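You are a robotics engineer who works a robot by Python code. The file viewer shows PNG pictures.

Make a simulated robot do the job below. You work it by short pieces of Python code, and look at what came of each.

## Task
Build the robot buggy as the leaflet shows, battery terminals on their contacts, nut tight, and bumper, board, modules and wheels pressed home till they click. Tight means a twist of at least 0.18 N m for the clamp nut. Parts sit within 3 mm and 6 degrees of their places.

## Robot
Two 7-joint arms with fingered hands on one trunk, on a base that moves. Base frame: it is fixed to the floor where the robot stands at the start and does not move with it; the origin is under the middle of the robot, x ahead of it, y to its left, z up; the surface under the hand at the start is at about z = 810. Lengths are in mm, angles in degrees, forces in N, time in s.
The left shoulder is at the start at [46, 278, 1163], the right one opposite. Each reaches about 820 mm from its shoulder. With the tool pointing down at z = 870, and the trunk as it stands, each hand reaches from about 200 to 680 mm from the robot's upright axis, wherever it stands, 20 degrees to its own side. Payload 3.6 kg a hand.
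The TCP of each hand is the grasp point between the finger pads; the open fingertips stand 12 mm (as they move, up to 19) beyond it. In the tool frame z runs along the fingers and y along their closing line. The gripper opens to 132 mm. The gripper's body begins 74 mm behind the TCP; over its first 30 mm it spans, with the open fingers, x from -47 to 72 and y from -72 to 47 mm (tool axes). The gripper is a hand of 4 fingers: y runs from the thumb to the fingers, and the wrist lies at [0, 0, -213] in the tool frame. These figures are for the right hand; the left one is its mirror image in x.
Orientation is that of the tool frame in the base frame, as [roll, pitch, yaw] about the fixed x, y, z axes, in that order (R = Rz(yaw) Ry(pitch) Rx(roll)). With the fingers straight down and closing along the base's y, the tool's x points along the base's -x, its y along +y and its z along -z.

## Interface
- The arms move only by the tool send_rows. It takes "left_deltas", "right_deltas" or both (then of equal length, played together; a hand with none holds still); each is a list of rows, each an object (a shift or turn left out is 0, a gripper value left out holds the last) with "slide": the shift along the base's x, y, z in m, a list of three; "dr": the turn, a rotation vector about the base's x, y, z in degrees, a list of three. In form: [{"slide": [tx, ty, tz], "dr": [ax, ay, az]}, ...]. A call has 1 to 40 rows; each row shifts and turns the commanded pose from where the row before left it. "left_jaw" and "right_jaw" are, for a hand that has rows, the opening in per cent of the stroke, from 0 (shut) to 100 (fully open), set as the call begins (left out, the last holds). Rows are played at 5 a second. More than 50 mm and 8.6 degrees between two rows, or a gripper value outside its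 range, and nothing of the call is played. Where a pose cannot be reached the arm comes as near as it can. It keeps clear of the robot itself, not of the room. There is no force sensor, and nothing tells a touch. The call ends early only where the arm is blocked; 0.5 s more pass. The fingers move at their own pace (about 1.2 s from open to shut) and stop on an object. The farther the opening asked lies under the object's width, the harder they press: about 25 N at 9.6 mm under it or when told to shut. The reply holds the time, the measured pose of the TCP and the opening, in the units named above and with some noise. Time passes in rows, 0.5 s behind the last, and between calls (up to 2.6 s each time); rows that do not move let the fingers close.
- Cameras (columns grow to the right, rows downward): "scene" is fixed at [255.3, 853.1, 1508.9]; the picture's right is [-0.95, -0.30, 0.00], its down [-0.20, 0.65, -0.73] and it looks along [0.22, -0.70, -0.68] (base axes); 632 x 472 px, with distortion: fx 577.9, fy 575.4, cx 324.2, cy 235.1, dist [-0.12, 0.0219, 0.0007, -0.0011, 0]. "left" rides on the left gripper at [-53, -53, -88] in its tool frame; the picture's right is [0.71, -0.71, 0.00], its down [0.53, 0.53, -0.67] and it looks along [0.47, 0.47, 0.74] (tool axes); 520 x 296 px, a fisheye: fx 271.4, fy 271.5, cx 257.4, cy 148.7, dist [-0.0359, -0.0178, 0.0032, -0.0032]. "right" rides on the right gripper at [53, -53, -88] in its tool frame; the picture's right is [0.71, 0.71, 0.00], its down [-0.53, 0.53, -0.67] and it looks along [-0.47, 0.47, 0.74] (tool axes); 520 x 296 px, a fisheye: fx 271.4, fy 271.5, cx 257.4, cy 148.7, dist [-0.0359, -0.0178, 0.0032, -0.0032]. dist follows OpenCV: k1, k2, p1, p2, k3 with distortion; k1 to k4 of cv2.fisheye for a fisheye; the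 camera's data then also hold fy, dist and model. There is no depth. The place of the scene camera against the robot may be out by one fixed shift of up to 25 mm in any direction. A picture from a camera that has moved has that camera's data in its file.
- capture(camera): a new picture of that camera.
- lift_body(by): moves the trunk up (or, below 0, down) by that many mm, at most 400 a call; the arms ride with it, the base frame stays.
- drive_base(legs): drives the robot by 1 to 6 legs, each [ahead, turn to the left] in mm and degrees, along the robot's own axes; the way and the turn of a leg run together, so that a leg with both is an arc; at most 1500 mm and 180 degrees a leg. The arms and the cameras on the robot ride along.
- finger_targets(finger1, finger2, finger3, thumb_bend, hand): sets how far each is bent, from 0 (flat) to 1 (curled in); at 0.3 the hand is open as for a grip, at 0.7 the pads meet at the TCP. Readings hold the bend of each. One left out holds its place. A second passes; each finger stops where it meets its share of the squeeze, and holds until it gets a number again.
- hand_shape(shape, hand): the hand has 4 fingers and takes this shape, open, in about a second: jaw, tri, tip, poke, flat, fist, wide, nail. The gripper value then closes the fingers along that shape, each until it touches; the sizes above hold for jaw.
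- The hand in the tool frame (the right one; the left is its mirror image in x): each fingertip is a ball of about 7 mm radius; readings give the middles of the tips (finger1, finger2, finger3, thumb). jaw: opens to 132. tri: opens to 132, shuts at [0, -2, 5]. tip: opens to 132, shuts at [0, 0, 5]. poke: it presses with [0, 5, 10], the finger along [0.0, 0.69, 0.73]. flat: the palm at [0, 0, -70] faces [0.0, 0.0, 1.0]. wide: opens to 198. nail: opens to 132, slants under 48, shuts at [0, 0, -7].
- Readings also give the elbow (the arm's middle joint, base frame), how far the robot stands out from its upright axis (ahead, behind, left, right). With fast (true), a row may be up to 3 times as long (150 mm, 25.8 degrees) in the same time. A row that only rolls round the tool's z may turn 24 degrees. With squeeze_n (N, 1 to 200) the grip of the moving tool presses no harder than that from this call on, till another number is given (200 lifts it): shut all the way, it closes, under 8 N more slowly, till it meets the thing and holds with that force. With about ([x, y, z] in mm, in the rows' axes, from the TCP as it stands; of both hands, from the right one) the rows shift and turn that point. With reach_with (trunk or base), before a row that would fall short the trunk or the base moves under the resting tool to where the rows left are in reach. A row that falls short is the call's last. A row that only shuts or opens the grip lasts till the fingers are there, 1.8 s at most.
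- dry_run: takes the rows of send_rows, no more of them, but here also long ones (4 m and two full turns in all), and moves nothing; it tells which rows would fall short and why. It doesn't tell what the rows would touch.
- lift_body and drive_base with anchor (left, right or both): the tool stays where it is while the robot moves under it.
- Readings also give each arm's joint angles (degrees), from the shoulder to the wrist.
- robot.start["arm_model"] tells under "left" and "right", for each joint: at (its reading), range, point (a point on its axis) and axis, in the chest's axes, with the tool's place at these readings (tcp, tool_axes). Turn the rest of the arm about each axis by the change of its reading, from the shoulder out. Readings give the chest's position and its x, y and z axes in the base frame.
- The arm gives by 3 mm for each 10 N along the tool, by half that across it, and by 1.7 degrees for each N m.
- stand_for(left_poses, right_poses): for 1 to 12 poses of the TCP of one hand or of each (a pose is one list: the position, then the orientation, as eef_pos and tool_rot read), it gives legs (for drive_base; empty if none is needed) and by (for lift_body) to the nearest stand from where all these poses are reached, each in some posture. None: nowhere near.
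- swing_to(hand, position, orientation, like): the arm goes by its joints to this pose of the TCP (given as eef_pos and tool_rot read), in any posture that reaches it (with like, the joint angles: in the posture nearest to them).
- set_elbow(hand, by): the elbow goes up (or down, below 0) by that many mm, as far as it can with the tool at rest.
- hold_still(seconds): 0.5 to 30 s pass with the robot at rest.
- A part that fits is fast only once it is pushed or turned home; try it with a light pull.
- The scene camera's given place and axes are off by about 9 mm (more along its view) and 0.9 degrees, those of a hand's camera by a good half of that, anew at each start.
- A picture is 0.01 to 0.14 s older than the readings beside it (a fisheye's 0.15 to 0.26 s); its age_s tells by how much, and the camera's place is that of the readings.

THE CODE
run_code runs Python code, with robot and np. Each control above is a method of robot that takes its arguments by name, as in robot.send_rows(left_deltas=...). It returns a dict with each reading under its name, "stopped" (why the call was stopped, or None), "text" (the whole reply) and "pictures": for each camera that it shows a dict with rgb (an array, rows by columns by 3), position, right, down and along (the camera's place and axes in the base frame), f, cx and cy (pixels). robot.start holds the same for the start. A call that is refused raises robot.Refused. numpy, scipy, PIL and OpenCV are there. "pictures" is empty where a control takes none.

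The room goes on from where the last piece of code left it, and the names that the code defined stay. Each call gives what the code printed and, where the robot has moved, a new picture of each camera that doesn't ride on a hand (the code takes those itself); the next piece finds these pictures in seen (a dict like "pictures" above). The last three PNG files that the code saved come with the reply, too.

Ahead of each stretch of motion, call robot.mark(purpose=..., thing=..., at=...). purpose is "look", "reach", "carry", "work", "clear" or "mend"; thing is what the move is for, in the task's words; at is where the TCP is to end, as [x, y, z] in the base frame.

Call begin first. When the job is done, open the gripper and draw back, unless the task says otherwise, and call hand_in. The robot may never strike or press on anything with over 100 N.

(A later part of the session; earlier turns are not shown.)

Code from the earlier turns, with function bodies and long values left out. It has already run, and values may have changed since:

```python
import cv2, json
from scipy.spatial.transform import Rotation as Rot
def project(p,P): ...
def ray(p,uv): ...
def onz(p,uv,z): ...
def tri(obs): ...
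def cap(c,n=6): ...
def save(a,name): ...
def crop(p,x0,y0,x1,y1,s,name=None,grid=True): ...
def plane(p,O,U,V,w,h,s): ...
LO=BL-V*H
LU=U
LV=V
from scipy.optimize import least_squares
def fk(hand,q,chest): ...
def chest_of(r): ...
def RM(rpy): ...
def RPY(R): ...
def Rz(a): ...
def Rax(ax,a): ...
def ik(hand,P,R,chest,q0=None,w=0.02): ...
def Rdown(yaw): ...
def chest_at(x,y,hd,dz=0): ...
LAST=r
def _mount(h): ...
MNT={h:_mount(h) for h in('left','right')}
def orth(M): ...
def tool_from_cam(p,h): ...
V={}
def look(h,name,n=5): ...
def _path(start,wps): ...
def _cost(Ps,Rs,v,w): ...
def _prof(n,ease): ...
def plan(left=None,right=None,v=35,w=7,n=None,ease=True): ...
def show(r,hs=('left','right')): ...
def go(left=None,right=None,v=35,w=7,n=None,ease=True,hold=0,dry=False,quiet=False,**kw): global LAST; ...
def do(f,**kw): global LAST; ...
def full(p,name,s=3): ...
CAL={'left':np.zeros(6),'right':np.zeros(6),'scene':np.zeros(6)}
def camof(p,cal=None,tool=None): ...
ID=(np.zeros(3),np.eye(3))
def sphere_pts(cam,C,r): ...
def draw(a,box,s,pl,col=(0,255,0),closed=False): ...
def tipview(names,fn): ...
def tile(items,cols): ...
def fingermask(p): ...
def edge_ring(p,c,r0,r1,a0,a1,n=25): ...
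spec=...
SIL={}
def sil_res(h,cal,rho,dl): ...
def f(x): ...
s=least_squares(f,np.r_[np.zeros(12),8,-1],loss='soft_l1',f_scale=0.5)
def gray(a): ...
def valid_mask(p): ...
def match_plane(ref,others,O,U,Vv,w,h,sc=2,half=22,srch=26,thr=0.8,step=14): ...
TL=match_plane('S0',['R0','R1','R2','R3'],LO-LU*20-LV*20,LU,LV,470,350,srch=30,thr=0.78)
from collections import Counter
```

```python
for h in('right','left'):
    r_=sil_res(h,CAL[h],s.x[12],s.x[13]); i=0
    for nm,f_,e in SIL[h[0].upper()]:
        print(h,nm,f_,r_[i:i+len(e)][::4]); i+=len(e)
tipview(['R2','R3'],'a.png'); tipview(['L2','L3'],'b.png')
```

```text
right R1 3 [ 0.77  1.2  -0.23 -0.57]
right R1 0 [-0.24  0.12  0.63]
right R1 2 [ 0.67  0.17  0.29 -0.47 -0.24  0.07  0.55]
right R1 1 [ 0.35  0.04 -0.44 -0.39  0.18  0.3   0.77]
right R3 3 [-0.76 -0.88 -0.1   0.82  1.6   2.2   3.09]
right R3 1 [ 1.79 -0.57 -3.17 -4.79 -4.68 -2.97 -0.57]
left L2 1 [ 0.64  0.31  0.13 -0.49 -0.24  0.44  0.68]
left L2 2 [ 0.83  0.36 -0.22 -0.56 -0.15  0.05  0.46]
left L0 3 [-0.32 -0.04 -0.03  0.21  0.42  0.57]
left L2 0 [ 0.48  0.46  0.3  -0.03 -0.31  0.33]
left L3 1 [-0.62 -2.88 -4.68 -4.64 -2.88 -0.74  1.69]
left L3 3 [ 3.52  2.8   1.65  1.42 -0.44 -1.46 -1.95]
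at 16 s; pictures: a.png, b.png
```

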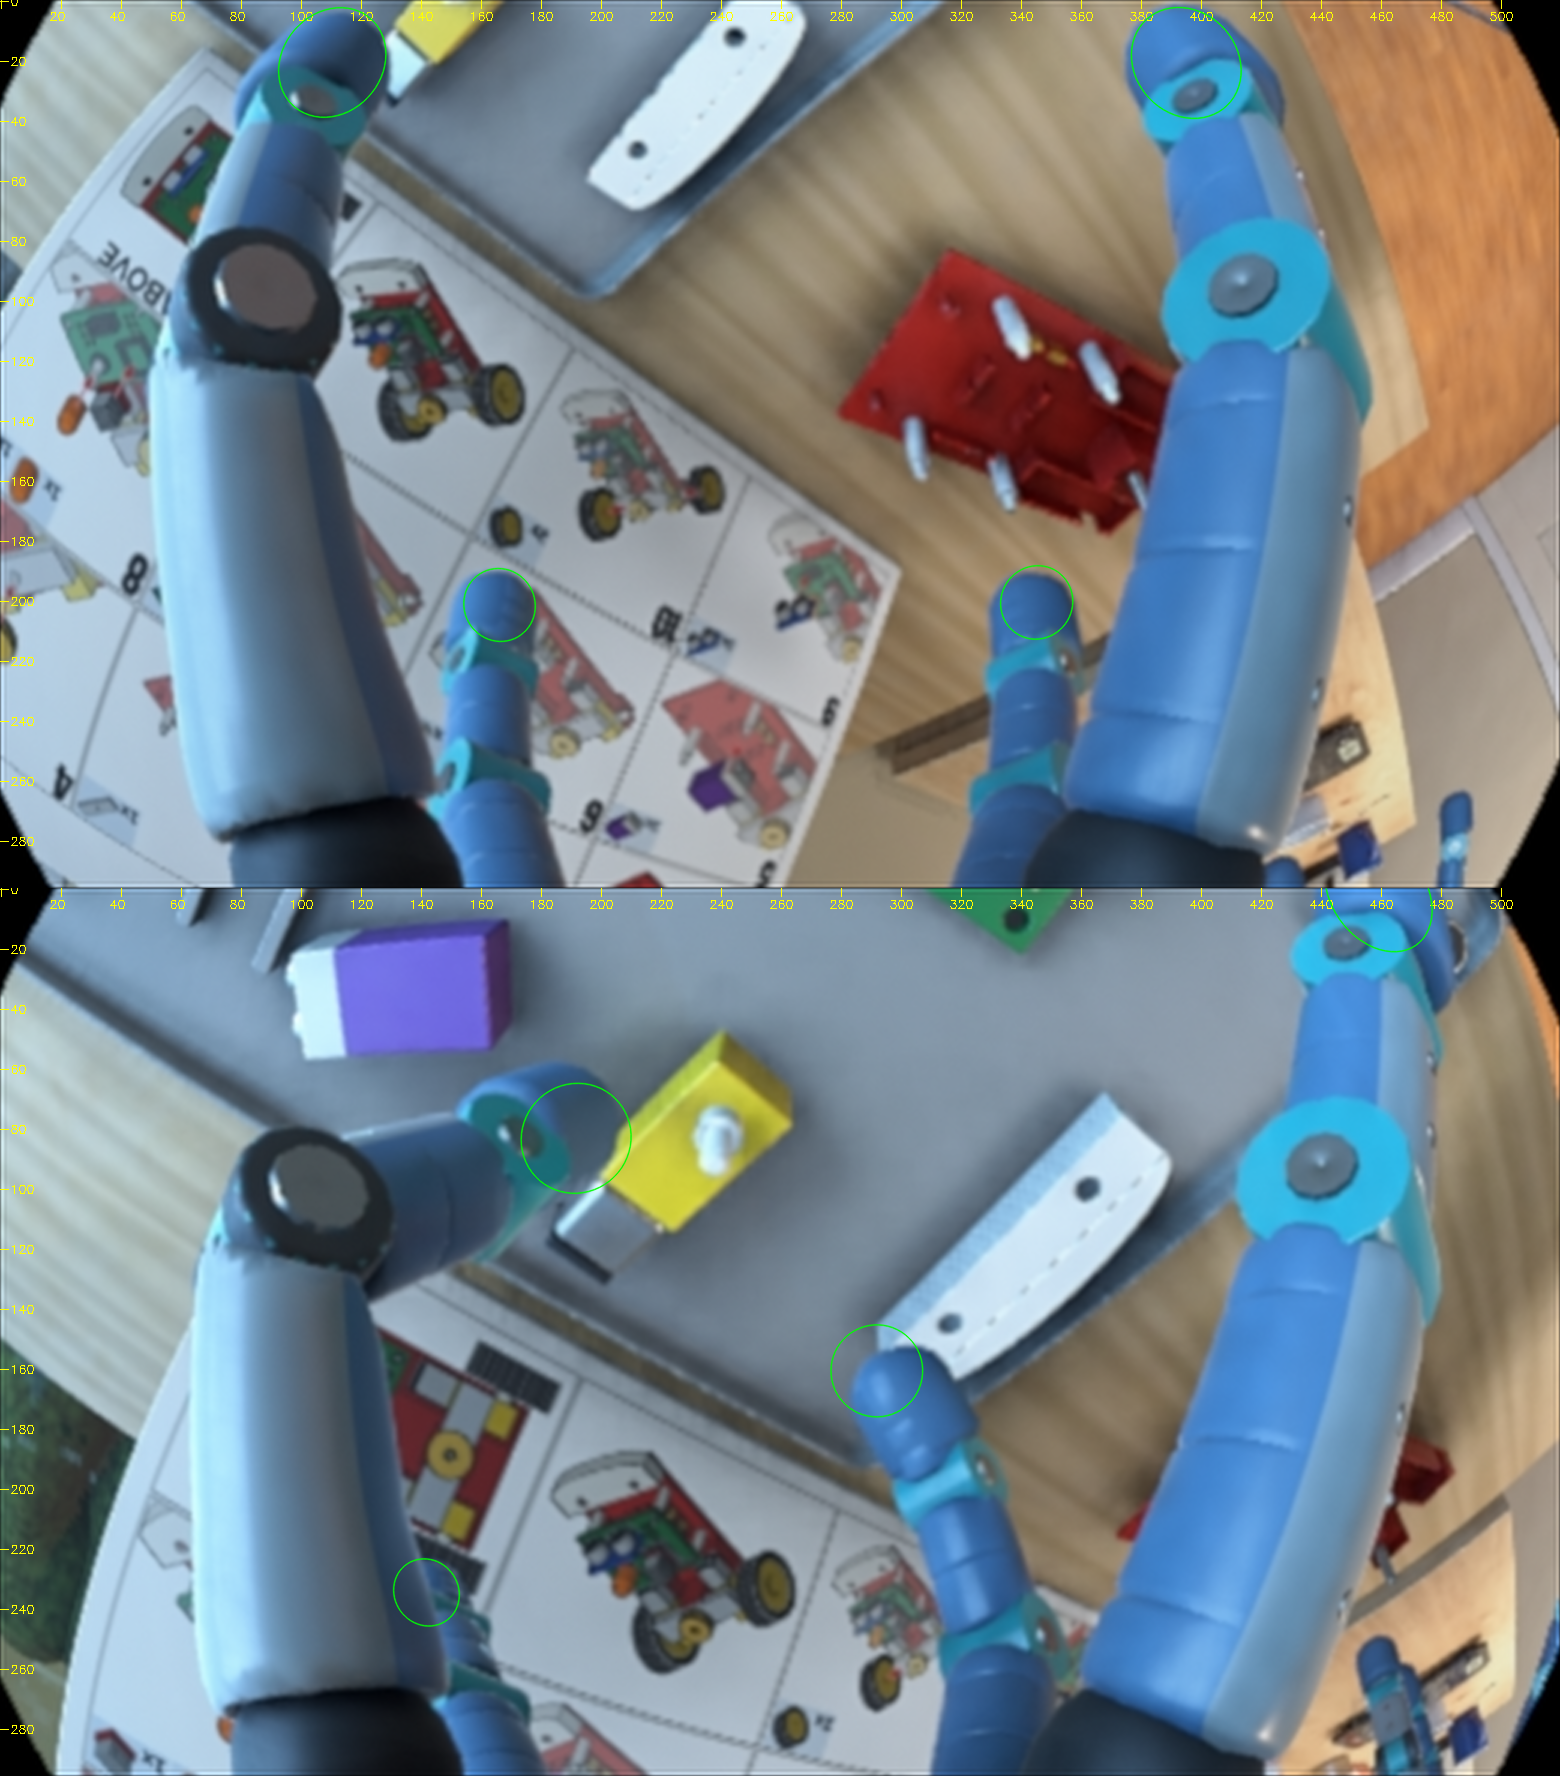

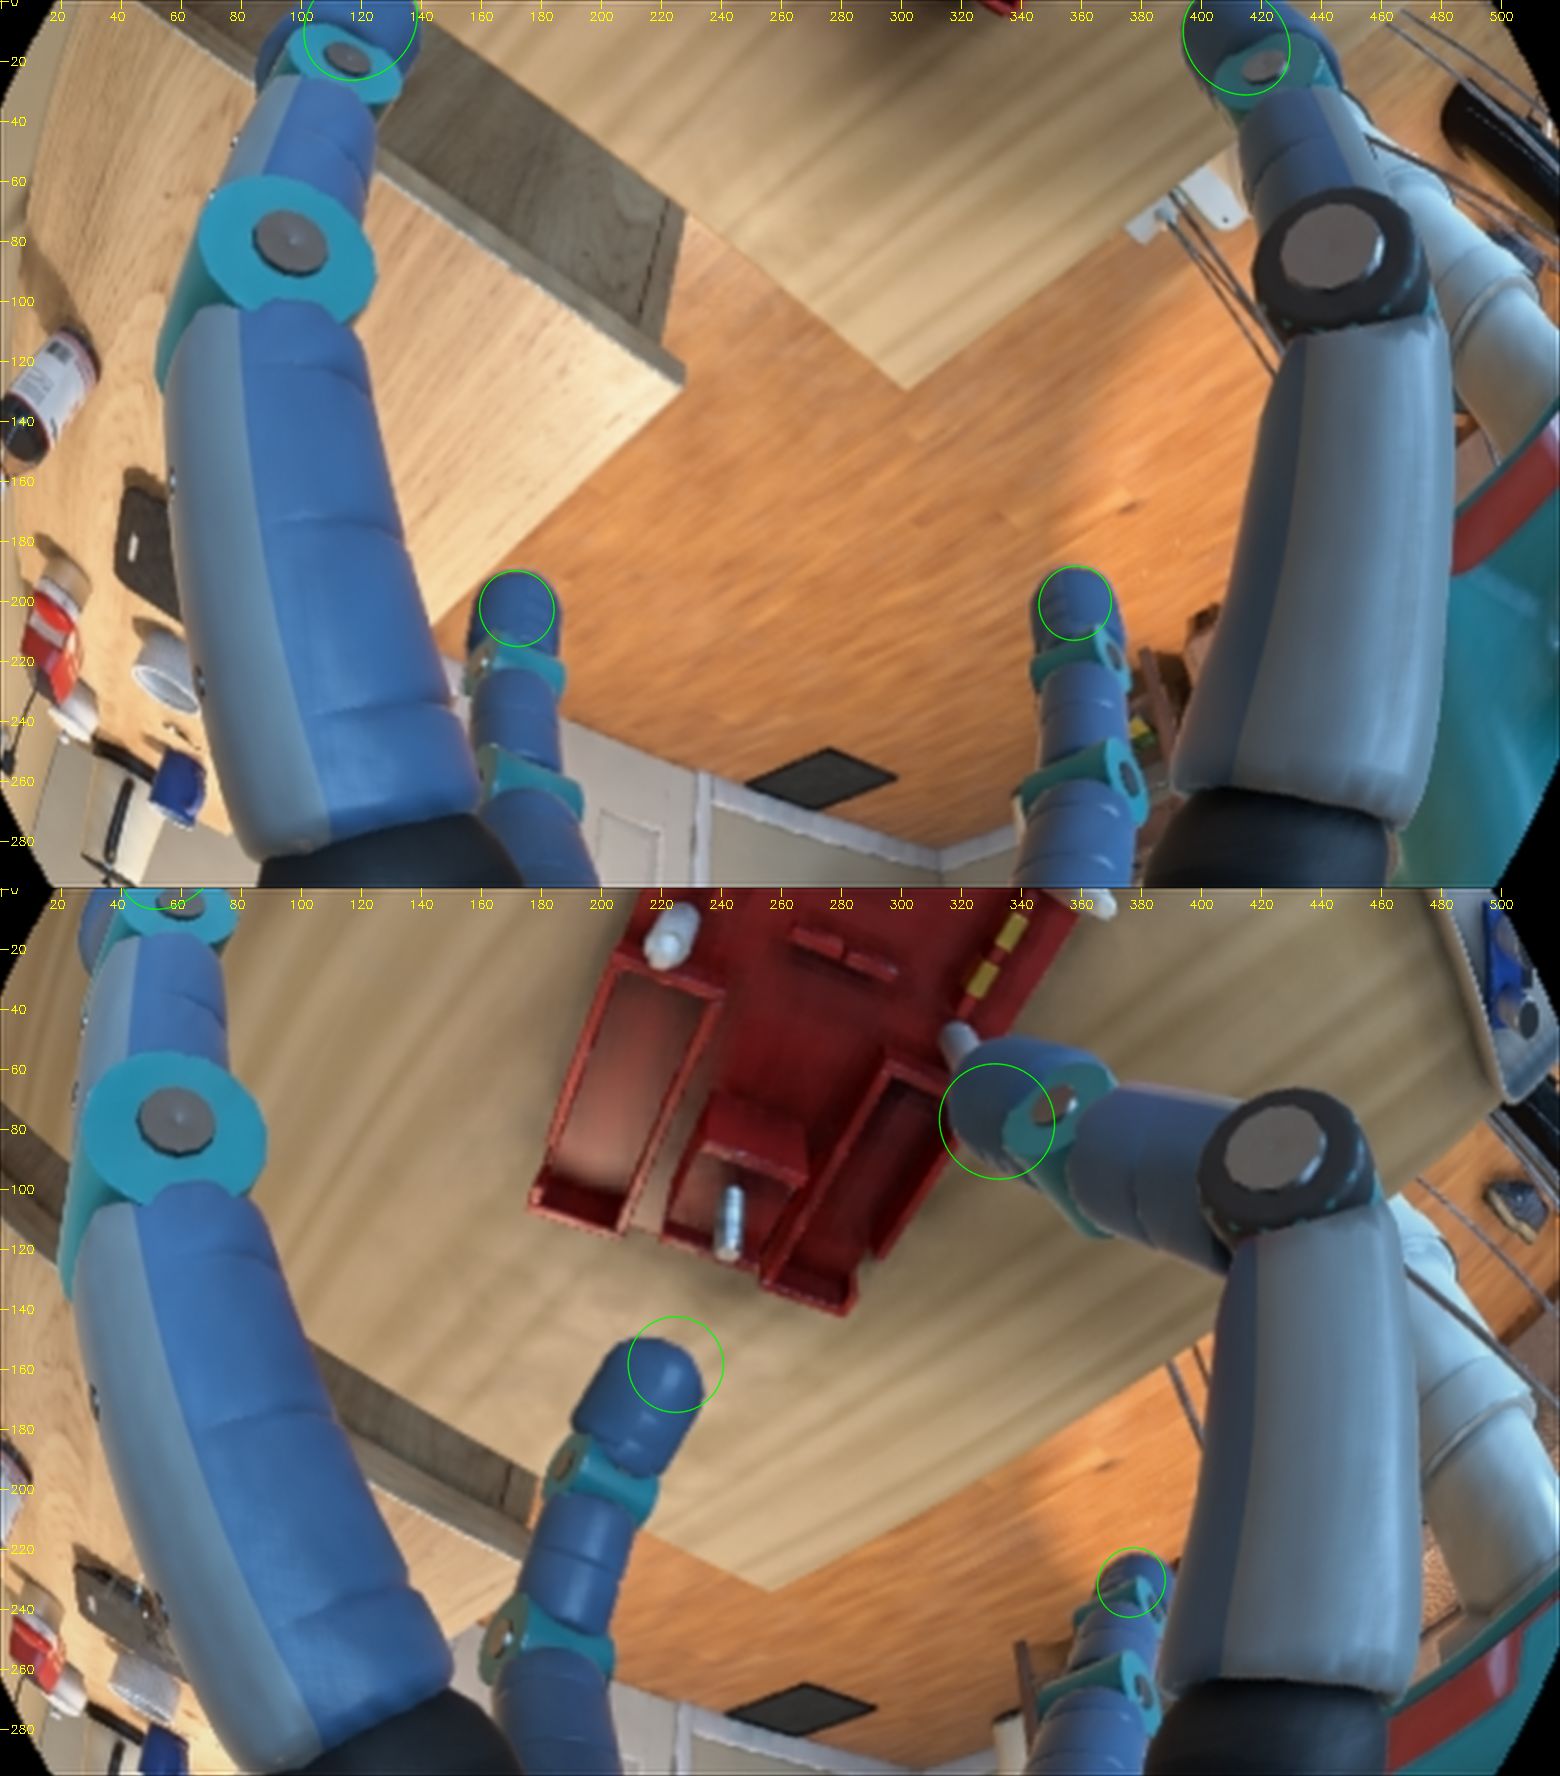

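```python
from scipy.sparse import lil_matrix
MAN={
'stud':dict(S0=(199.0,363.5),R1=(287.5,91.3),L3=(242.1,120.9)),
'FL':dict(S0=(183.8,311.2),R1=(214.3,73.7),R2=(306.7,158.5)),
'FR':dict(S0=(231.7,310.3),R1=(241.1,33.8),R2=(340.7,117.7),L3=(368.5,5.9)),
'RL':dict(S0=(179.2,337.5),R1=(243.7,89.5),R2=(336.3,168.5),L3=(222.5,18.1)),
'RR':dict(S0=(229,337),R1=(271.8,51.7),R2=(370.5,132.3)),
'pFL':dict(S0=(183.3,309.2),R1=(195,59.7),R2=(278.3,137.3),R0=(934/3-.5,608/3-.5)),
'pFR':dict(S0=(242.7,308.0),R1=(226.5,8.3),R2=(315.8,81.7),R0=(232.7+100,179)),
'lfo':dict(S0=(173.7,351.7),L3=(203.4,21.2)),
'lfi':dict(S0=(191.7,351.5),L3=(241.4,34.5)),
'lro':dict(S0=(165.5,394.5),L3=(175.2,106.6),R1=(284.3,111.7),R2=(369.3,178.5)),
'lri':dict(S0=(185.7,394.5),L3=(206.9,116.4)),
'rfi':dict(S0=(220,350.7),L3=(295.2,56.6),R1=(270.7,58)),
'rri':dict(S0=(214.5,394.5),L3=(252.8,132.6),R1=(309.7,83)),
'rro':dict(S0=(235.3,394.3),L3=(281.6,142.4),R1=(320.7,69.2)),
'bh1':dict(R3=(362.1,99.8),R2=(244.5,11.8),R0=(298.7,152.5),S0=(269.2,258.1)),
'bh2':dict(R3=(316.1,144.6),R2=(212.2,49.5),R0=(279.7,168.3),S0=(238.6,253.2)),
'm1shaft':dict(R3=(237.2,91.2),S0=(262.8,213.4),R0=(250.9,149.9)),
'tcorner':dict(L0=(180.5,112.2),L2=(301.5,129.5),L3=(256.8,233.8),R2=(475.5,142.2)),
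'c2corner':dict(L0=(135,111.5),L2=(227.8,128),R1=(387,136)),
'bdhole':dict(R3=(337.8,10.2),R0=(290.3,120.5),S0=(299.9,243)),
}
del MAN['c2corner']
PINS={'right':{3:(104.8,33.5),0:(397.7,31.3),2:(151.7,219.5),1:(355.3,220)},'left':{1:(158.5,221.5),2:(370.8,218.8),3:(421.3,21.7),0:(116.3,19)}}
PINS2={'right':{3:(88.3,95),0:(413.8,93.8),2:(148.7,257)},'left':{2:(375.7,257.7),3:(443.7,81.3),0:(96.3,79.8)}}
def pinpos(h,f,r,z,w):
    s=1 if h=='right' else -1
    return np.array([[s*r,-w,z],[s*w,r,z],[-s*r,-w,z],[s*w,-r,z]][f])
TRK=[(o,0.35,'leaf') for X,o in TL]+[(o,0.7,k) for k,o in MAN.items()]
def run_ba(TRK,usepins=True,sp=0.7,sr=0.1,base='tool',verbose=True,nfev=30):
    vs=sorted({k for o,_,_ in TRK for k in o if V[k]['hand']!='scene'})
    X0=np.array([tri([(camof(V[k]),uv) for k,uv in o.items()])[0] for o,_,_ in TRK])
    leaf=np.array([t[2]=='leaf' for t in TRK]); 
    allv=sorted({k for o,_,_ in TRK for k in o})
    idx={k:np.array([i for i,t in enumerate(TRK) if k in t[0]]) for k in allv}
    uvs={k:np.array([TRK[i][0][k] for i in idx[k]],float) for k in allv}; sg={k:np.array([TRK[i][1] for i in idx[k]]) for k in allv}
    ng=18+3+9; nv=6*len(vs)
    x0=np.r_[CAL['right'],CAL['left'],CAL['scene'],684,0,0.55, 70,-13,9,60,-38,10,11,73,4.5,np.zeros(nv),X0.ravel()]
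    def tool(x,k):
        d=x[ng+6*vs.index(k):][:6]; P,R=V[k][base] if base in V[k] else V[k]['tool']
        return P+d[:3],Rot.from_rotvec(np.radians(d[3:])).as_matrix()@R
    def f(x,blocks=False):
        cal={'right':x[:6],'left':x[6:12],'scene':x[12:18]}; X=x[ng+nv:].reshape(-1,3); out=[]
        for k in allv:
            h=V[k]['hand']; c=camof(V[k],cal[h],None if h=='scene' else tool(x,k))
            out.append(((project(c,X[idx[k]])-uvs[k])/sg[k][:,None]).ravel())
        out.append((X[leaf,0]-x[18]-x[19]*(X[leaf,1]-280)-x[20]*(X[leaf,2]-812))/0.3)
        g=[]
        for h,nm in(('right','R1'),('left','L2')):
            c=camof(V[nm],cal[h],ID); wt=1 if usepins else 1e-3
            for f_,uv in PINS[h].items(): g.append(wt*(project(c,pinpos(h,f_,*x[21:24]))-uv)/1.0)
            for f_,uv in PINS2[h].items(): g.append(wt*(project(c,pinpos(h,f_,x[24],x[25],x[27] if f_==3 else x[26]))-uv)/1.5)
            for nm2,f_,e in SIL[h[0].upper()]:
                if nm2 in('R3','L3'): continue
                d=pinpos(h,f_,x[28],x[29],0)-c['position']; D=np.linalg.norm(d)
                g.append(wt*(np.sin(np.arccos(np.clip(ray(c,e)@(d/D),-1,1)))*D-7.7)/1.5)
        g+=[x[:3]/5,x[3:6]/0.5,x[6:9]/5,x[9:12]/0.5,x[12:15]/15,x[15:18]/0.9,[(x[28]-73)/1.5,(x[29]-4.5)/2,(x[23]-9)/3]]
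        out.append(np.concatenate(g))
        out.append((x[ng:ng+nv].reshape(-1,6)/np.array([sp]*3+[sr]*3)).ravel())
        return out if blocks else np.concatenate(out)
    B=f(x0,True); J=lil_matrix((sum(map(len,B)),len(x0)),dtype=int); i=0
    for k,b in zip(allv,B):
        h=V[k]['hand']; o={'right':0,'left':6,'scene':12}[h]; J[i:i+len(b),o:o+6]=1
        if h!='scene': o=ng+6*vs.index(k); J[i:i+len(b),o:o+6]=1
        for j,t in enumerate(idx[k]): J[i+2*j:i+2*j+2,ng+nv+3*t:ng+nv+3*t+3]=1
        i+=len(b)
    for t in np.where(leaf)[0]: J[i,18:21]=1; J[i,ng+nv+3*t:ng+nv+3*t+3]=1; i+=1
    J[i:i+len(B[-2]),:ng]=1; i+=len(B[-2])
    for j in range(nv): J[i+j,ng+j]=1
    from scipy.optimize._numdiff import approx_derivative, group_columns
    from scipy.sparse import diags
    from scipy.sparse.linalg import spsolve
    J=J.tocsr(); grp=group_columns(J); x=x0.copy(); nobs=sum(map(len,B[:len(allv)]))
    for it in range(nfev):
        r=f(x); Jm=approx_derivative(f,x,method='2-point',abs_step=1e-4,sparsity=(J,grp))
        w=np.ones(len(r)); sc=max(1.5,12*0.6**it); w[:nobs]=1/(1+(r[:nobs]/sc)**2)
        H=(Jm.T@diags(w)@Jm).tocsc(); dx=spsolve(H+1e-7*diags(np.ones(len(x))).tocsc(),-Jm.T@(w*r)); x+=dx
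        if it>6 and np.abs(dx[:ng+nv]).max()<0.003: break
    B=f(x,True); C=np.linalg.inv(H.toarray()+1e-7*np.eye(len(x))); sd=np.sqrt(np.diag(C))
    if verbose:
        for i,h in enumerate(('right','left','scene')): print(h,x[6*i:6*i+6],'+-',sd[6*i:6*i+6])
        print('leaf',x[18:21],'pins',x[21:30],'pin rms',np.std(B[-2]))
        for k,b in zip(allv,B): print(k,len(b)//2,'med %.2f'%np.median(np.abs(b*np.repeat(sg[k],2))), x[ng+6*vs.index(k):][:6] if k in vs else '')
    return dict(cal={'right':x[:6],'left':x[6:12],'scene':x[12:18]},tool={k:tool(x,k) for k in vs},X={t[2]:p for t,p in zip(TRK,x[ng+nv:].reshape(-1,3))},x=x,B=B,leaf=x[18:21])
def accept(b):
    CAL.update({k:v.copy() for k,v in b['cal'].items()})
    for k,t in b['tool'].items(): V[k]['tool2']=t
b=run_ba(TRK); accept(b)
for k,X in b['X'].items(): print(k,X)
```

```text
right [-0.83  4.5   2.14 -0.   -0.36  0.04] +- [0.62 0.48 1.87 0.11 0.14 0.09]
left [ 3.7   9.06  4.4   0.06 -0.12  0.24] +- [0.61 0.53 1.88 0.19 0.18 0.12]
scene [ -3.25 -12.12 -22.84  -0.49  -0.     1.22] +- [2.29 2.06 2.68 0.13 0.19 0.12]
leaf [680.76  -0.02   0.57] pins [ 68.02 -14.77   6.93  58.11 -40.22   6.95   7.3   73.04   3.06] pin rms 0.36771550795059715
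L0 1 med 0.06 [-0.02  0.04  0.03  0.01  0.    0.  ]
L2 1 med 0.25 [ 0.19 -0.02 -0.14 -0.01 -0.02 -0.  ]
L3 11 med 0.09 [-0.21  0.98  0.58  0.04  0.02  0.03]
R0 81 med 0.06 [-0.26 -0.13  0.7  -0.01 -0.03  0.02]
R1 93 med 0.04 [ 0.56 -1.21 -0.68 -0.04  0.01 -0.07]
R2 98 med 0.03 [-0.09  0.36 -0.73 -0.01  0.01  0.04]
R3 35 med 0.04 [-0.15  0.01  0.29  0.03 -0.03 -0.01]
S0 166 med 0.04 
leaf [783.41 226.42 990.11]
stud [543.08 481.42 866.18]
FL [609.66 403.37 857.36]
FR [545.92 379.74 858.02]
RL [593.1  445.02 855.69]
RR [529.58 423.03 856.38]
pFL [630.33 377.52 824.51]
pFR [547.45 345.42 824.3 ]
lfo [599.14 458.83 836.81]
lfi [575.6  449.72 836.51]
lro [574.24 523.09 836.98]
lri [550.81 513.88 836.34]
rfi [540.29 436.14 836.32]
rri [515.5  501.13 836.33]
rro [491.15 492.02 835.26]
bh1 [550.42 235.81 826.6 ]
bh2 [602.16 241.63 826.58]
m1shaft [593.99 158.32 848.29]
tcorner [370.77 642.29 808.92]
bdhole [519.37 176.88 817.38]
at 16 s; pictures: none, as the robot has not moved
```

```python
def fit(model,x0,obs,prior=None,verbose=True):
    names=list(x0); v0=np.array([x0[k] for k in names],float)
    cams={k:camof(V[k]) for k in {o[0] for o in obs}}
    def f(v):
        d=dict(zip(names,v)); pts=model(d)
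        r=[(project(cams[o[0]],pts[o[1]])-np.array(o[2]))/(o[3] if len(o)>3 else 0.6) for o in obs]
        if prior: r.append([(d[k]-m)/s for k,(m,s) in prior.items()])
        return np.concatenate(r)
    s=least_squares(f,v0,loss='soft_l1',f_scale=1.5); d=dict(zip(names,s.x))
    if verbose:
        sd=np.sqrt(np.diag(np.linalg.pinv(s.jac.T@s.jac)))
        print(' '.join(f'{k}={d[k]:.2f}±{e:.2f}' for k,e in zip(names,sd)))
        print('res',[(o[0],o[1],np.round(s.fun[2*i:2*i+2]*(o[3] if len(o)>3 else 0.6),1).tolist()) for i,o in enumerate(obs)])
    return d
def motor_pts(d):
    # origin: rear bottom middle; x to the can; z along the shaft
    W,T,G=d['W']/2,d['T'],d['G']
    P={'rt-':(0,-W,T),'rt+':(0,W,T),'ft+':(G,W,T),'ft-':(G,-W,T),'rb-':(0,-W,0),'rb+':(0,W,0),'fb-':(G,-W,0),'fb+':(G,W,0),'sh':(d['sx'],0,T+d['sh']),
       'et-':(d['L'],-d['cw']/2,T/2+d['ct']/2),'et+':(d['L'],d['cw']/2,T/2+d['ct']/2),'eb+':(d['L'],d['cw']/2,T/2-d['ct']/2)}
    return {k:np.array([d['x'],d['y'],d['z']])+Rz(d['yaw'])@np.array(v) for k,v in P.items()}
obs=[('R3','rt-',(238.4,57.4)),('R3','rt+',(263.8,78.5)),('R3','ft+',(223.8,114.8)),('R3','ft-',(199.5,95.6)),('R3','rb-',(240.5,46.6)),('R3','rb+',(263.1,67.4)),('R3','fb-',(205.9,80.2)),('R3','sh',(237.2,91.2)),
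('R3','et-',(181.5,117.4)),('R3','et+',(201.2,131.8)),('S0','rt+',(265.9,224.9)),('S0','rt-',(271.2,217.8)),('S0','ft+',(246.4,220.6)),('S0','ft-',(252.4,213.1)),('S0','rb+',(266.4,233.8)),('S0','et+',(234.9,216.6)),('S0','eb+',(235.5,223.5)),('S0','sh',(262.8,213.4)),('R0','sh',(250.9,149.9))]
M1=fit(motor_pts,dict(x=583,y=158,z=813,yaw=0,W=22,T=19,G=38,L=63,sx=11,sh=14,cw=19,ct=16),obs)
ax=Rz(-68.8); O=np.array([*( (b['X']['pFL']+b['X']['pFR'])/2)[:2],0])
for k,X in b['X'].items(): print(k,ax.T@(X-O))
```

```text
x=583.05±0.27 y=159.49±0.22 z=813.42±0.80 yaw=-4.71±0.35 W=21.63±0.37 T=20.02±0.90 G=37.65±0.42 L=62.43±0.61 sx=11.22±0.55 sh=14.35±1.02 cw=18.55±0.63 ct=16.92±1.48
res [('R3', 'rt-', [0.0, 0.1]), ('R3', 'rt+', [-0.3, 1.0]), ('R3', 'ft+', [0.5, -0.7]), ('R3', 'ft-', [0.4, -0.1]), ('R3', 'rb-', [-0.1, -0.2]), ('R3', 'rb+', [0.0, -0.9]), ('R3', 'fb-', [-1.0, 1.4]), ('R3', 'sh', [0.0, -0.2]), ('R3', 'et-', [-0.1, -0.0]), ('R3', 'et+', [0.1, -0.2]), ('S0', 'rt+', [-0.2, 0.6]), ('S0', 'rt-', [0.3, 0.2]), ('S0', 'ft+', [0.1, -0.8]), ('S0', 'ft-', [0.1, -0.6]), ('S0', 'rb+', [0.1, 0.4]), ('S0', 'et+', [-0.3, -0.3]), ('S0', 'eb+', [0.1, 0.0]), ('S0', 'sh', [-0.5, 0.3]), ('R0', 'sh', [0.3, 0.9])]
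leaf [196.26 132.52 990.11]
stud [-128.4     0.67  866.18]
FL [-31.55  34.52 857.36]
FR [-32.58 -33.45 858.02]
RL [-76.38  34.14 855.69]
RR [-78.85 -33.03 856.38]
pFL [  0.02  44.44 824.51]
pFR [ -0.02 -44.44 824.3 ]
lfo [-87.07  44.76 836.81]
lfi [-87.09  19.52 836.51]
lro [-155.98   44.79  836.98]
lri [-155.87   19.61  836.34]
rfi [-87.2  -18.31 836.32]
rri [-156.75  -17.92  836.33]
rro [-157.07  -43.92  835.26]
bh1 [103.24 -81.31 826.6 ]
bh2 [116.53 -30.96 826.58]
m1shaft [191.25 -68.71 848.29]
tcorner [-340.69 -101.81  808.92]
bdhole [ 146.95 -131.57  817.38]
at 16 s; pictures: none, as the robot has not moved
```

```python
def onplane(c,uv,P0,n):
    d=ray(c,uv); n=np.array(n,float); t=((np.array(P0)-c['position'])@n)/(d@n); return np.squeeze(c['position']+d*t[:,None])
c=camof(V['R3'],tool=ID)
print('thumb',onplane(c,[(173.3,82.5),(105.5,100.7)],[6.9,0,0],[1,0,0]))
print('f2',onplane(c,[(328,193.3),(348.3,248.5)],[6.9,0,0],[1,0,0]))
print('f1',onplane(c,[(448.3,17.7),(440,92)],[0,-6.9,0],[0,1,0]))
for h,nm in(('right','R3'),('left','L3')):
  c=camof(V[nm],tool=ID)
  for nm2,f_,e in SIL[h[0].upper()]:
    if nm2!=nm: continue
    def g(x):
        d=np.array([0,x[0],x[1]])-c['position']; D=np.linalg.norm(d); return np.sin(np.arccos(np.clip(ray(c,e)@(d/D),-1,1)))*D-7.7
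    s_=least_squares(g,V[nm]['tips'][f_][1:],loss='soft_l1',f_scale=.3); print(h,f_,s_.x,V[nm]['tips'][f_])
print(b['leaf'].tolist())
def topview(nm,x0,x1,y0,y1,z,s=4):
    a=plane(camof(V[nm]),[x1,y1,z],[0,-1,0],[-1,0,0],y1-y0,x1-x0,s).copy()
    for y in range(int(np.ceil(y0/10))*10,int(y1),10):
        X=int((y1-y)*s); cv2.line(a,(X,0),(X,8),(255,255,0),1)
        if y%20==0 or s>=6: cv2.putText(a,str(y),(X-12,20),0,0.4,(255,255,0),1)
    for x in range(int(np.ceil(x0/10))*10,int(x1),10):
        Y=int((x1-x)*s); cv2.line(a,(0,Y),(8,Y),(255,255,0),1)
        if x%20==0 or s>=6: cv2.putText(a,str(x),(10,Y+4),0,0.4,(255,255,0),1)
    return a
save(np.hstack([topview('R0',380,700,60,290,825),topview('S1',380,700,60,290,825)]),'a.png')
save(topview('R3',500,700,60,290,825,6),'b.png')
```

```text
thumb [[  6.9  -40.38 -13.93]
 [  6.9  -53.57 -37.99]]
f2 [[  6.9   42.13 -10.26]
 [  6.9   51.68 -36.18]]
f1 [[ 82.53  -6.9  -24.65]
 [ 63.45  -6.9  -44.7 ]]
right 3 [-35.66   4.95] [ -0.3 -31.9   5.4]
right 1 [31.62  3.44] [ 0.5 24.6  4.3]
left 1 [32.5   3.95] [-0.7 25.5  4.2]
left 3 [-35.06   5.99] [  0.1 -31.8   3.4]
[680.7623683513048, -0.016241431124066282, 0.5715185385298153]
at 16 s; pictures: a.png, b.png
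```

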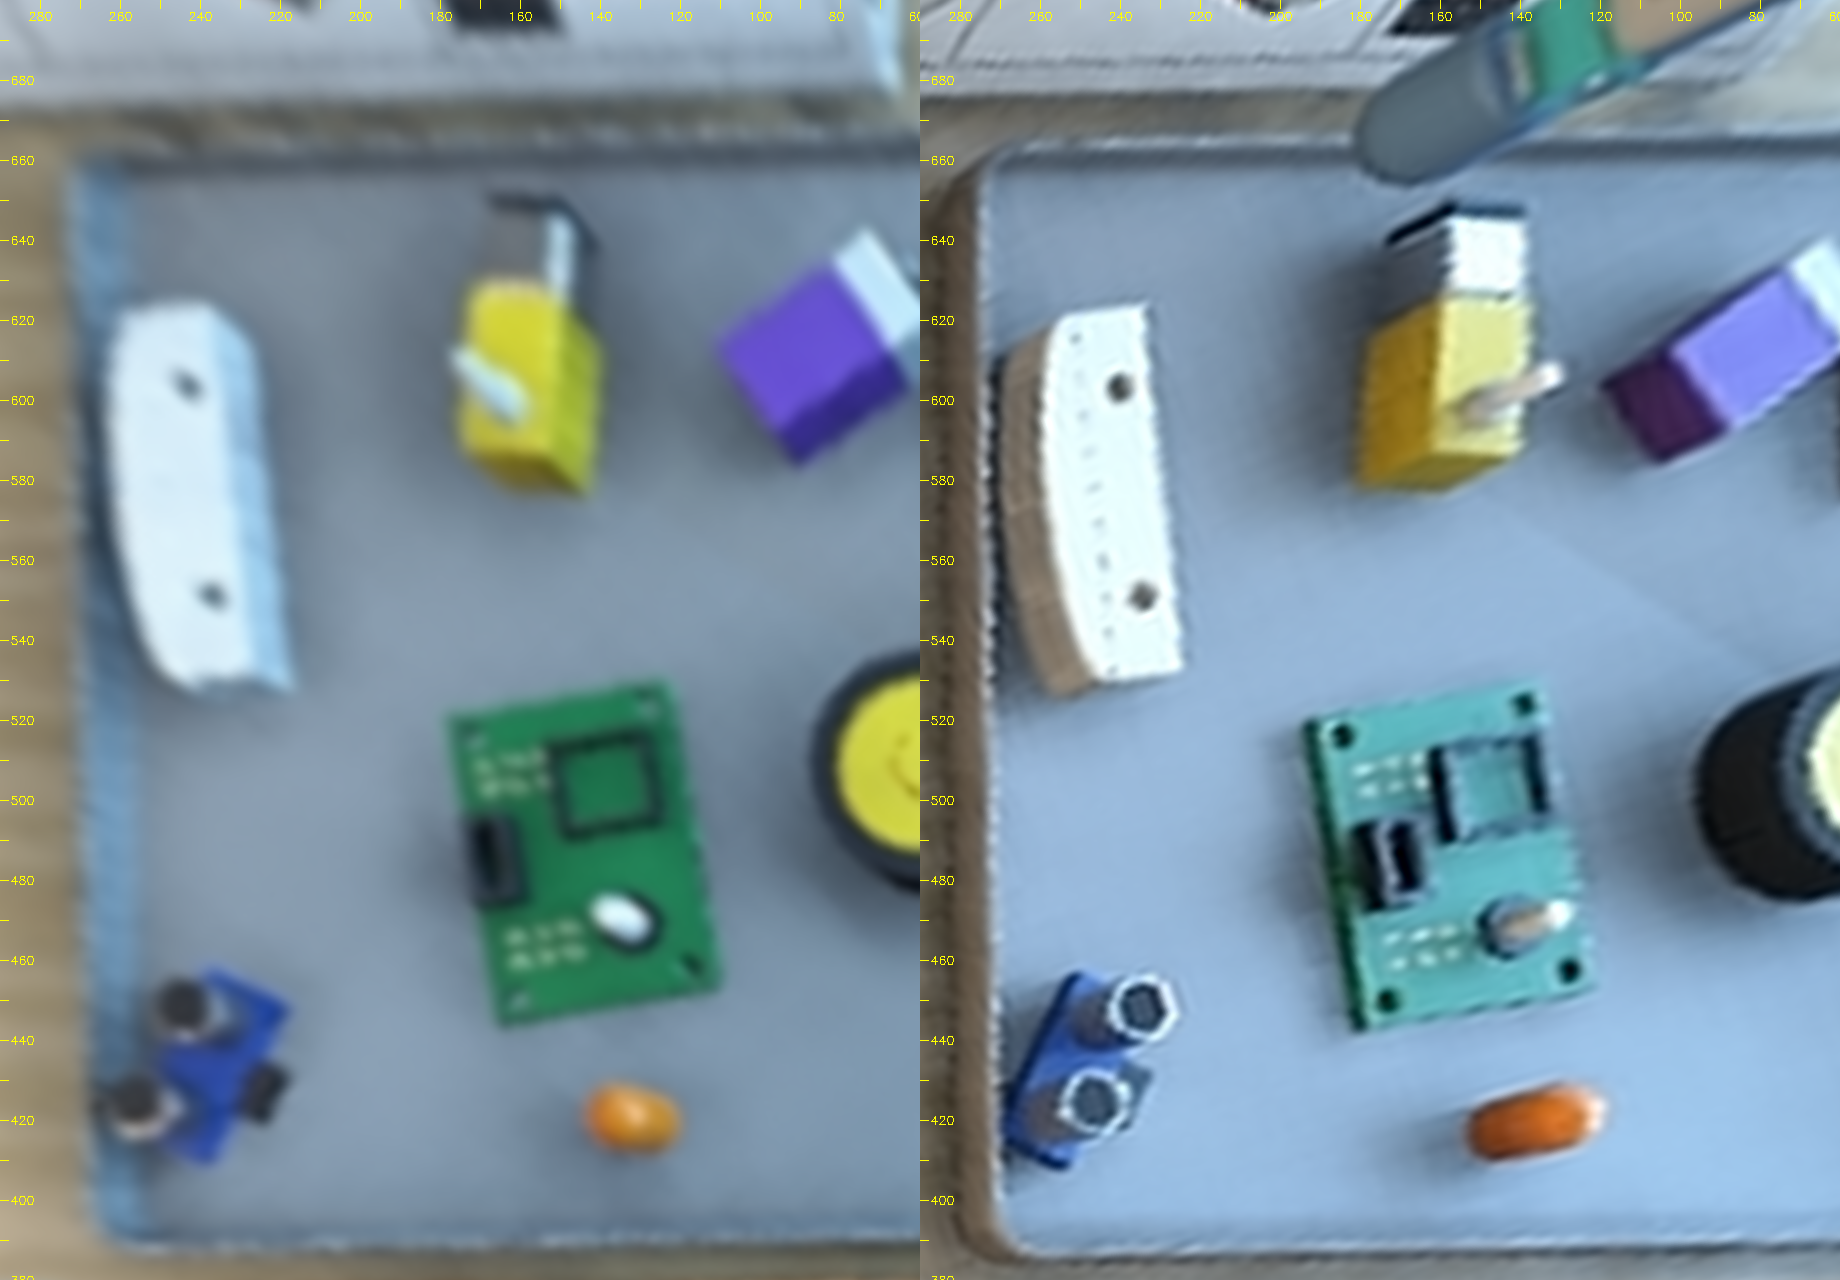

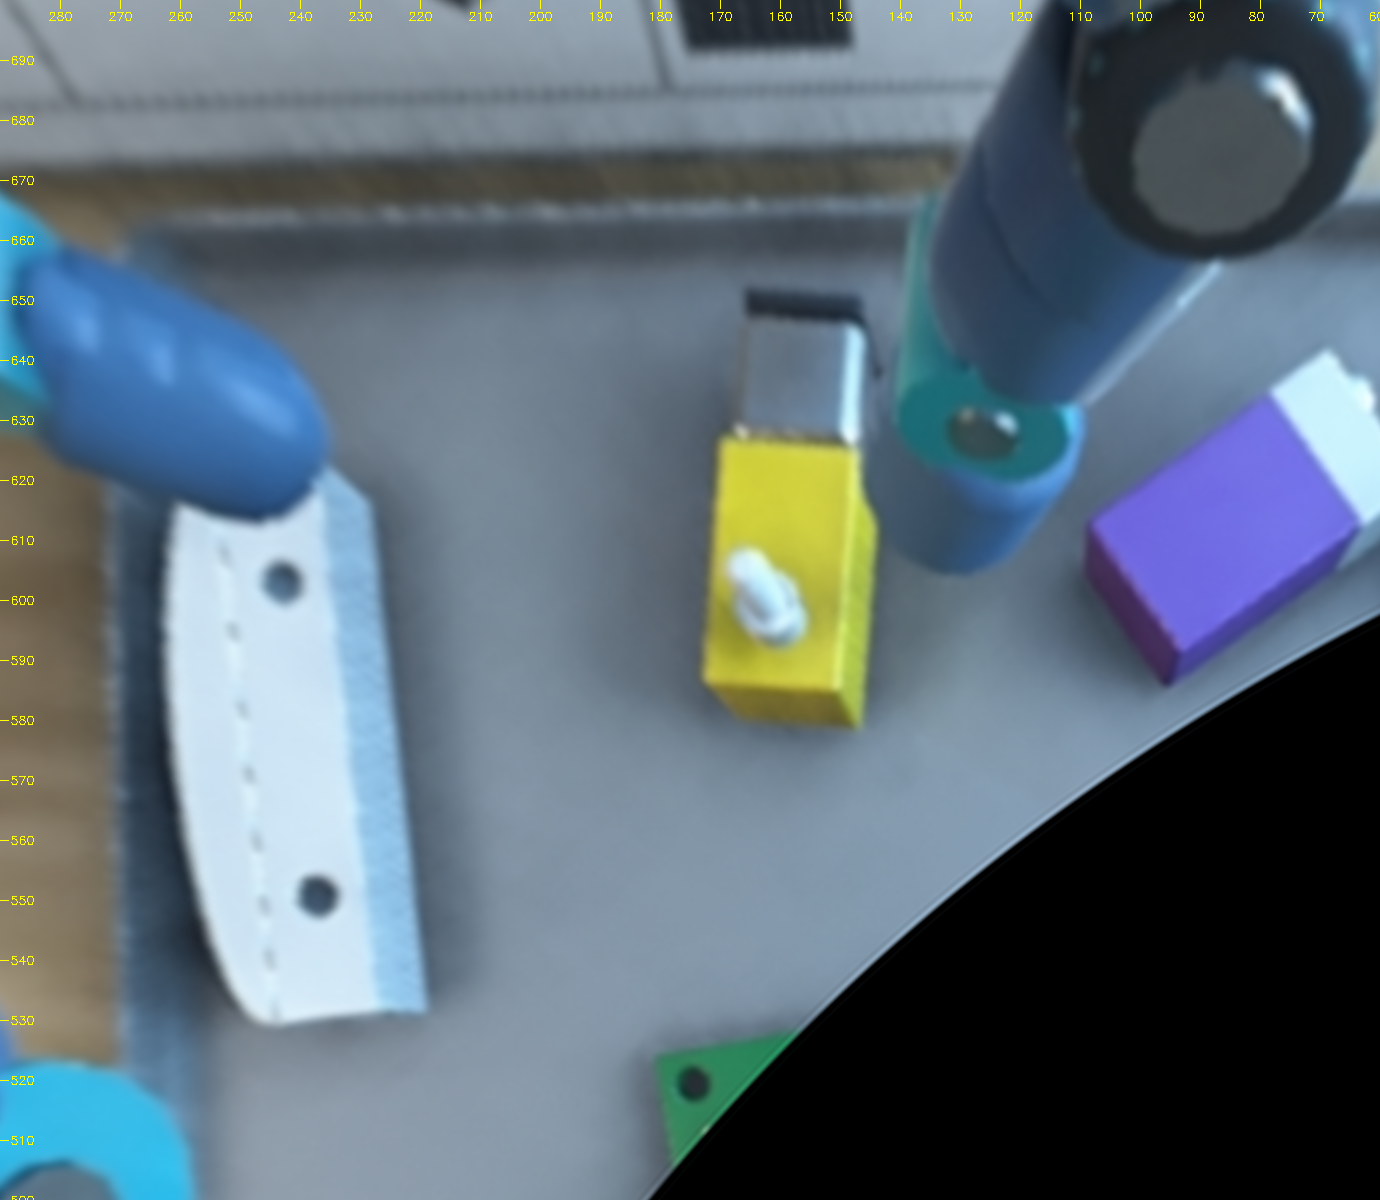

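```python
do(robot.hold_still,seconds=0.5); print(LAST['text'])
for h,nm in(('left','L3b'),('right','R3b')):
    p=look(h,nm); print(p['tool'][0],p['tool'][0]-p['read'][0], np.degrees(Rot.from_matrix(p['tool'][1]@p['read'][1].T).as_rotvec()))
tipview(['R3b','L3b'],'a.png')
```

```text
clock: 16.0
left_eef_pos: [555.6, 449.4, 916.3]
left_tool_rot: [179.9, -0.2, -179.9]
left_opening: 45.6
left_shape: tip
left_bend: [0.08, 0.57, 0.08, 0.56]
left_fingertips: [[-92.8, -0.4, -5.9], [-0.1, 28.6, 5.5], [92.1, -0.1, -7.6], [0.2, -29.3, 4.8]]
left_joint angles: [83.2, 31.9, -73.2, 87.0, -93.3, 88.0, -27.9]
left_elbow: [389.9, 689.0, 1145.3]
right_eef_pos: [580.1, 160.5, 901.3]
right_tool_rot: [-179.7, -0.1, 175.3]
right_opening: 43.2
right_shape: tip
right_bend: [0.1, 0.58, 0.1, 0.57]
right_fingertips: [[91.5, 0.1, -4.2], [0.6, 27.3, 5.6], [-91.0, -0.1, -5.4], [0.7, -28.4, 5.7]]
right_joint angles: [70.3, 53.8, -66.5, 103.6, 83.5, -88.7, -13.2]
right_elbow: [466.3, -104.7, 1127.3]
trunk travel left (down, up): [-425.0, 251.0]
robot x, y, heading: [100.0, 303.8, 9.0]
stands out: [577.0, 259.0, 396.0, 523.0]
chest position: [103.8, 304.3, 1148.0]
chest axes: [[0.9872, 0.1567, -0.0296], [-0.1568, 0.9876, 0.0], [0.0293, 0.0046, 0.9996]]
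[555.94 448.83 916.58] [ 0.34 -0.57  0.28] [-0.09 -0.02 -0.01]
[581.68 161.01 900.1 ] [ 1.58  0.51 -1.2 ] [-0.02  0.11  0.01]
at 16 s; pictures: scene, a.png
```

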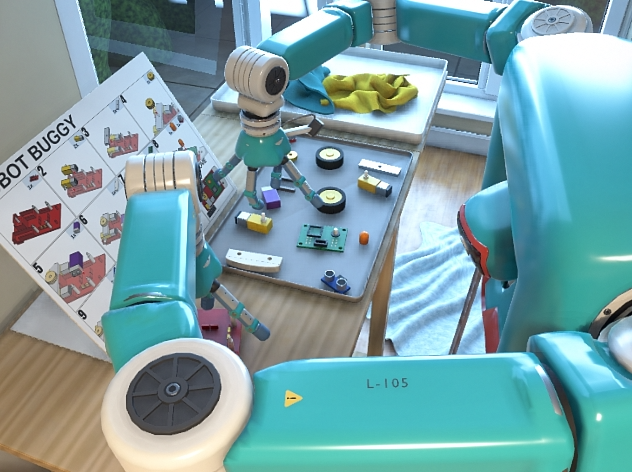

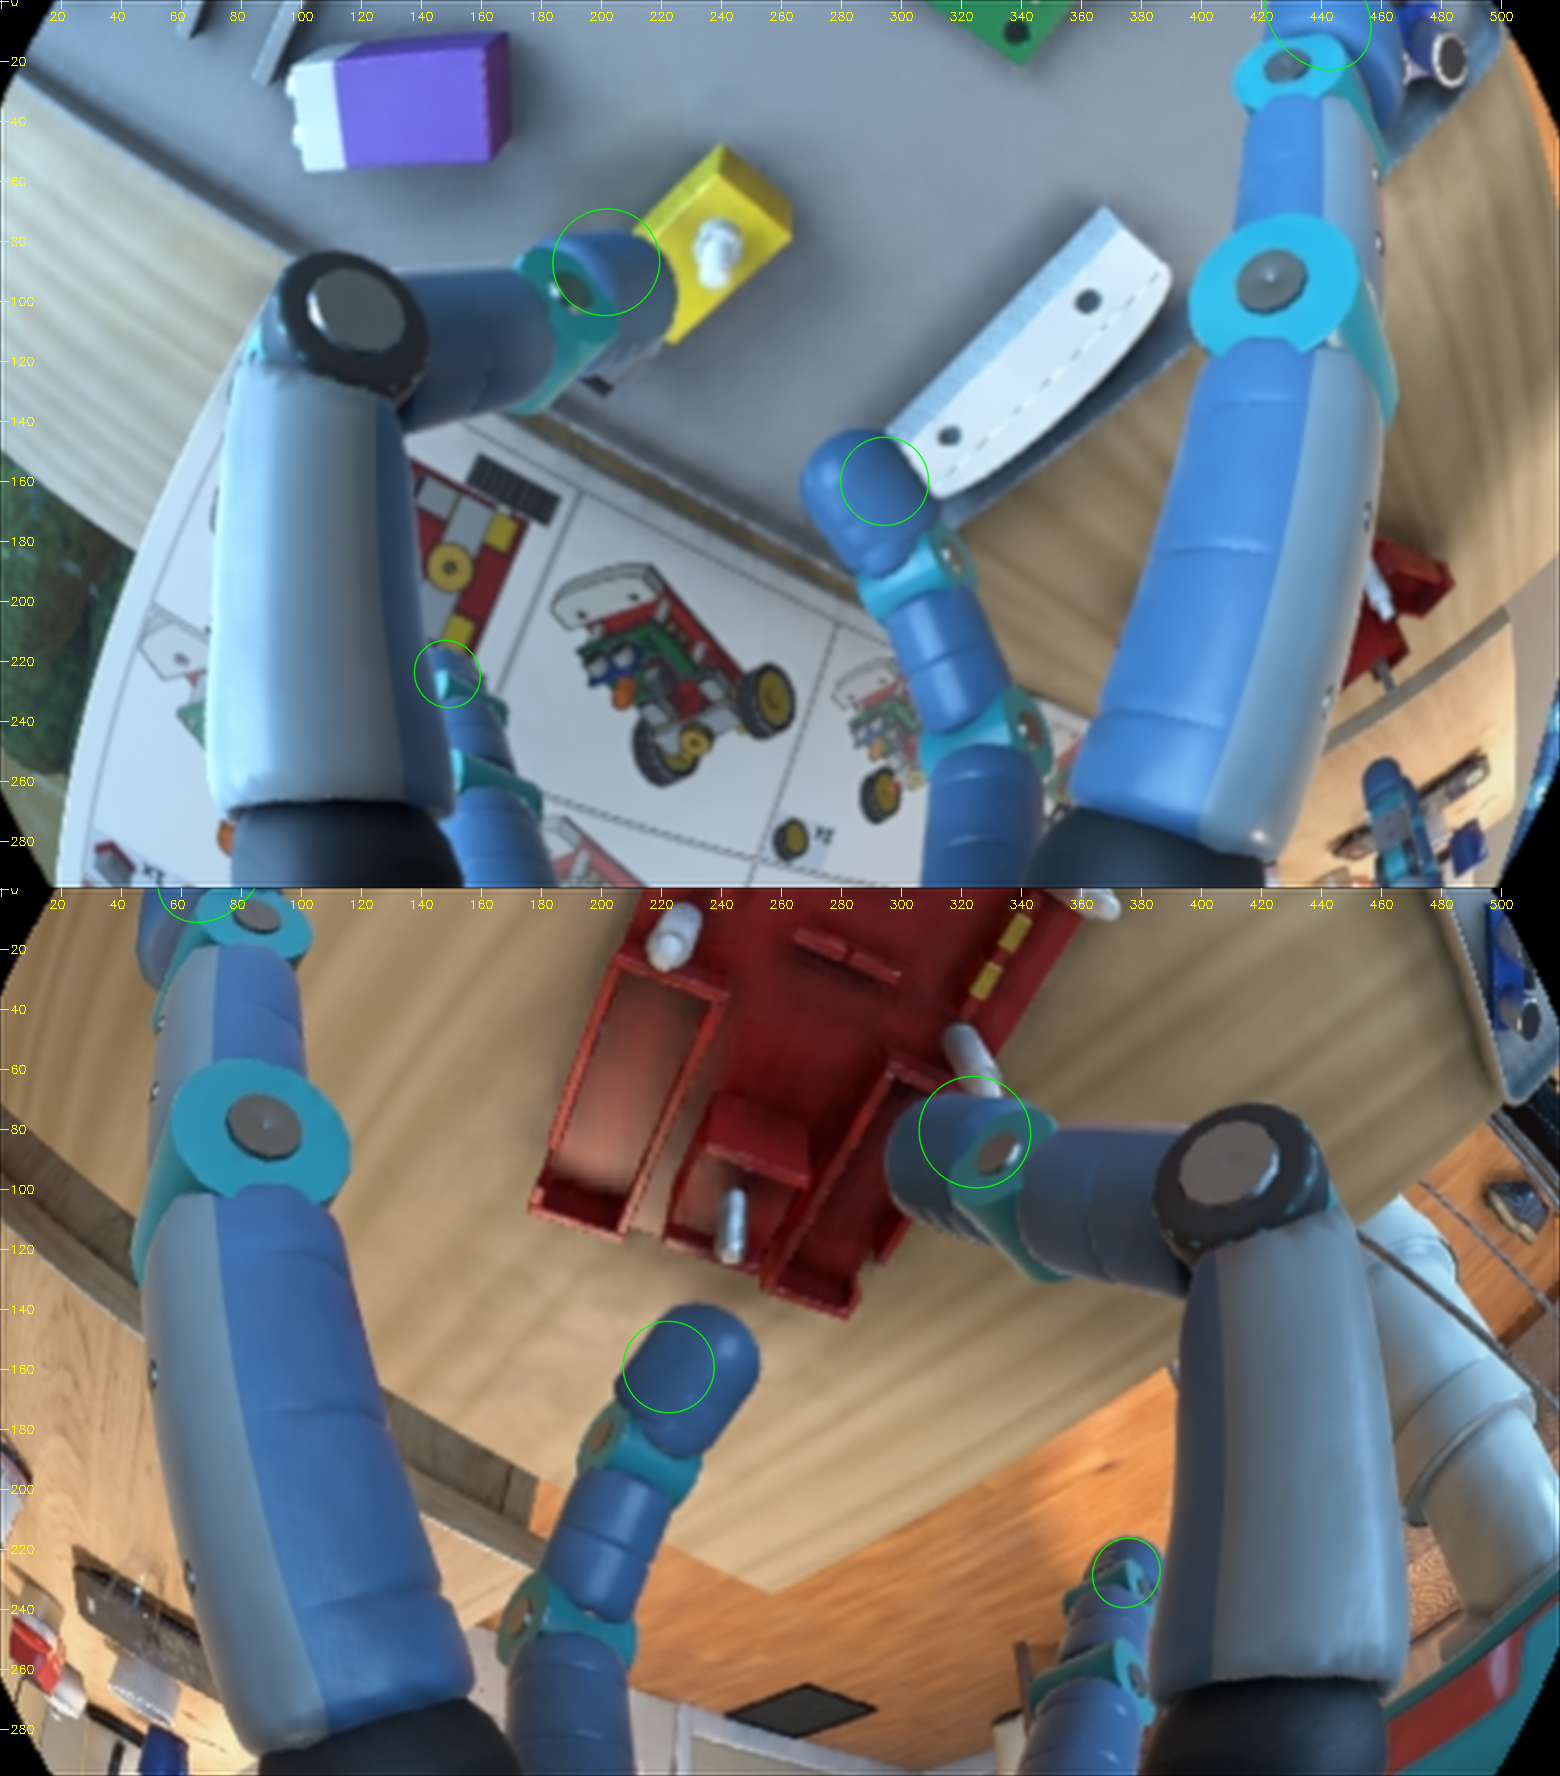

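```python
for i in range(5):
    do(robot.hold_still,seconds=0.5); print(LAST['clock'],LAST['right_opening'],LAST['right_fingertips'],LAST['left_opening'],LAST['left_fingertips'])
for h,nm in(('left','L3b'),('right','R3b')):
    p=look(h,nm); print(p['tool'][0],p['tool'][0]-p['read'][0], np.degrees(Rot.from_matrix(p['tool'][1]@p['read'][1].T).as_rotvec()))
tipview(['R3b','L3b'],'a.png')
```

```text
16.5 44.9 [[91.9, -0.5, -6.2], [-0.3, 28.2, 4.6], [-92.0, -0.1, -6.5], [0.6, -30.6, 6.4]] 46.3 [[-96.6, -0.6, -9.3], [0.4, 29.3, 4.4], [92.2, -0.4, -6.3], [0.0, -29.9, 5.1]]
17.0 45.0 [[92.7, 0.3, -5.7], [0.2, 29.9, 4.6], [-92.6, -0.1, -6.1], [0.6, -30.6, 6.4]] 46.3 [[-96.6, -0.6, -9.3], [0.4, 29.3, 4.4], [92.2, -0.4, -6.3], [0.0, -29.9, 5.1]]
17.6 45.0 [[90.1, 0.4, -4.0], [0.2, 29.9, 4.6], [-90.6, 0.6, -3.2], [0.6, -30.6, 6.4]] 46.3 [[-96.6, -0.6, -9.3], [0.4, 29.3, 4.4], [92.2, -0.4, -6.3], [0.0, -29.9, 5.1]]
18.1 45.0 [[93.1, -0.3, -7.0], [0.2, 29.9, 4.6], [-93.2, 0.7, -8.2], [0.6, -30.6, 6.4]] 46.3 [[-96.6, -0.6, -9.3], [0.4, 29.3, 4.4], [92.2, -0.4, -6.3], [0.0, -29.9, 5.1]]
18.6 45.0 [[92.1, 0.4, -6.4], [0.2, 29.9, 4.6], [-92.4, -0.1, -6.7], [0.6, -30.6, 6.4]] 46.3 [[-96.6, -0.6, -9.3], [0.4, 29.3, 4.4], [92.2, -0.4, -6.3], [0.0, -29.9, 5.1]]
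[555.94 448.84 916.68] [ 0.34 -0.56  0.28] [-0.09 -0.02 -0.01]
[581.69 161.13 900.11] [ 1.59  0.53 -1.19] [-0.02  0.11  0.02]
at 19 s; pictures: scene, a.png
```

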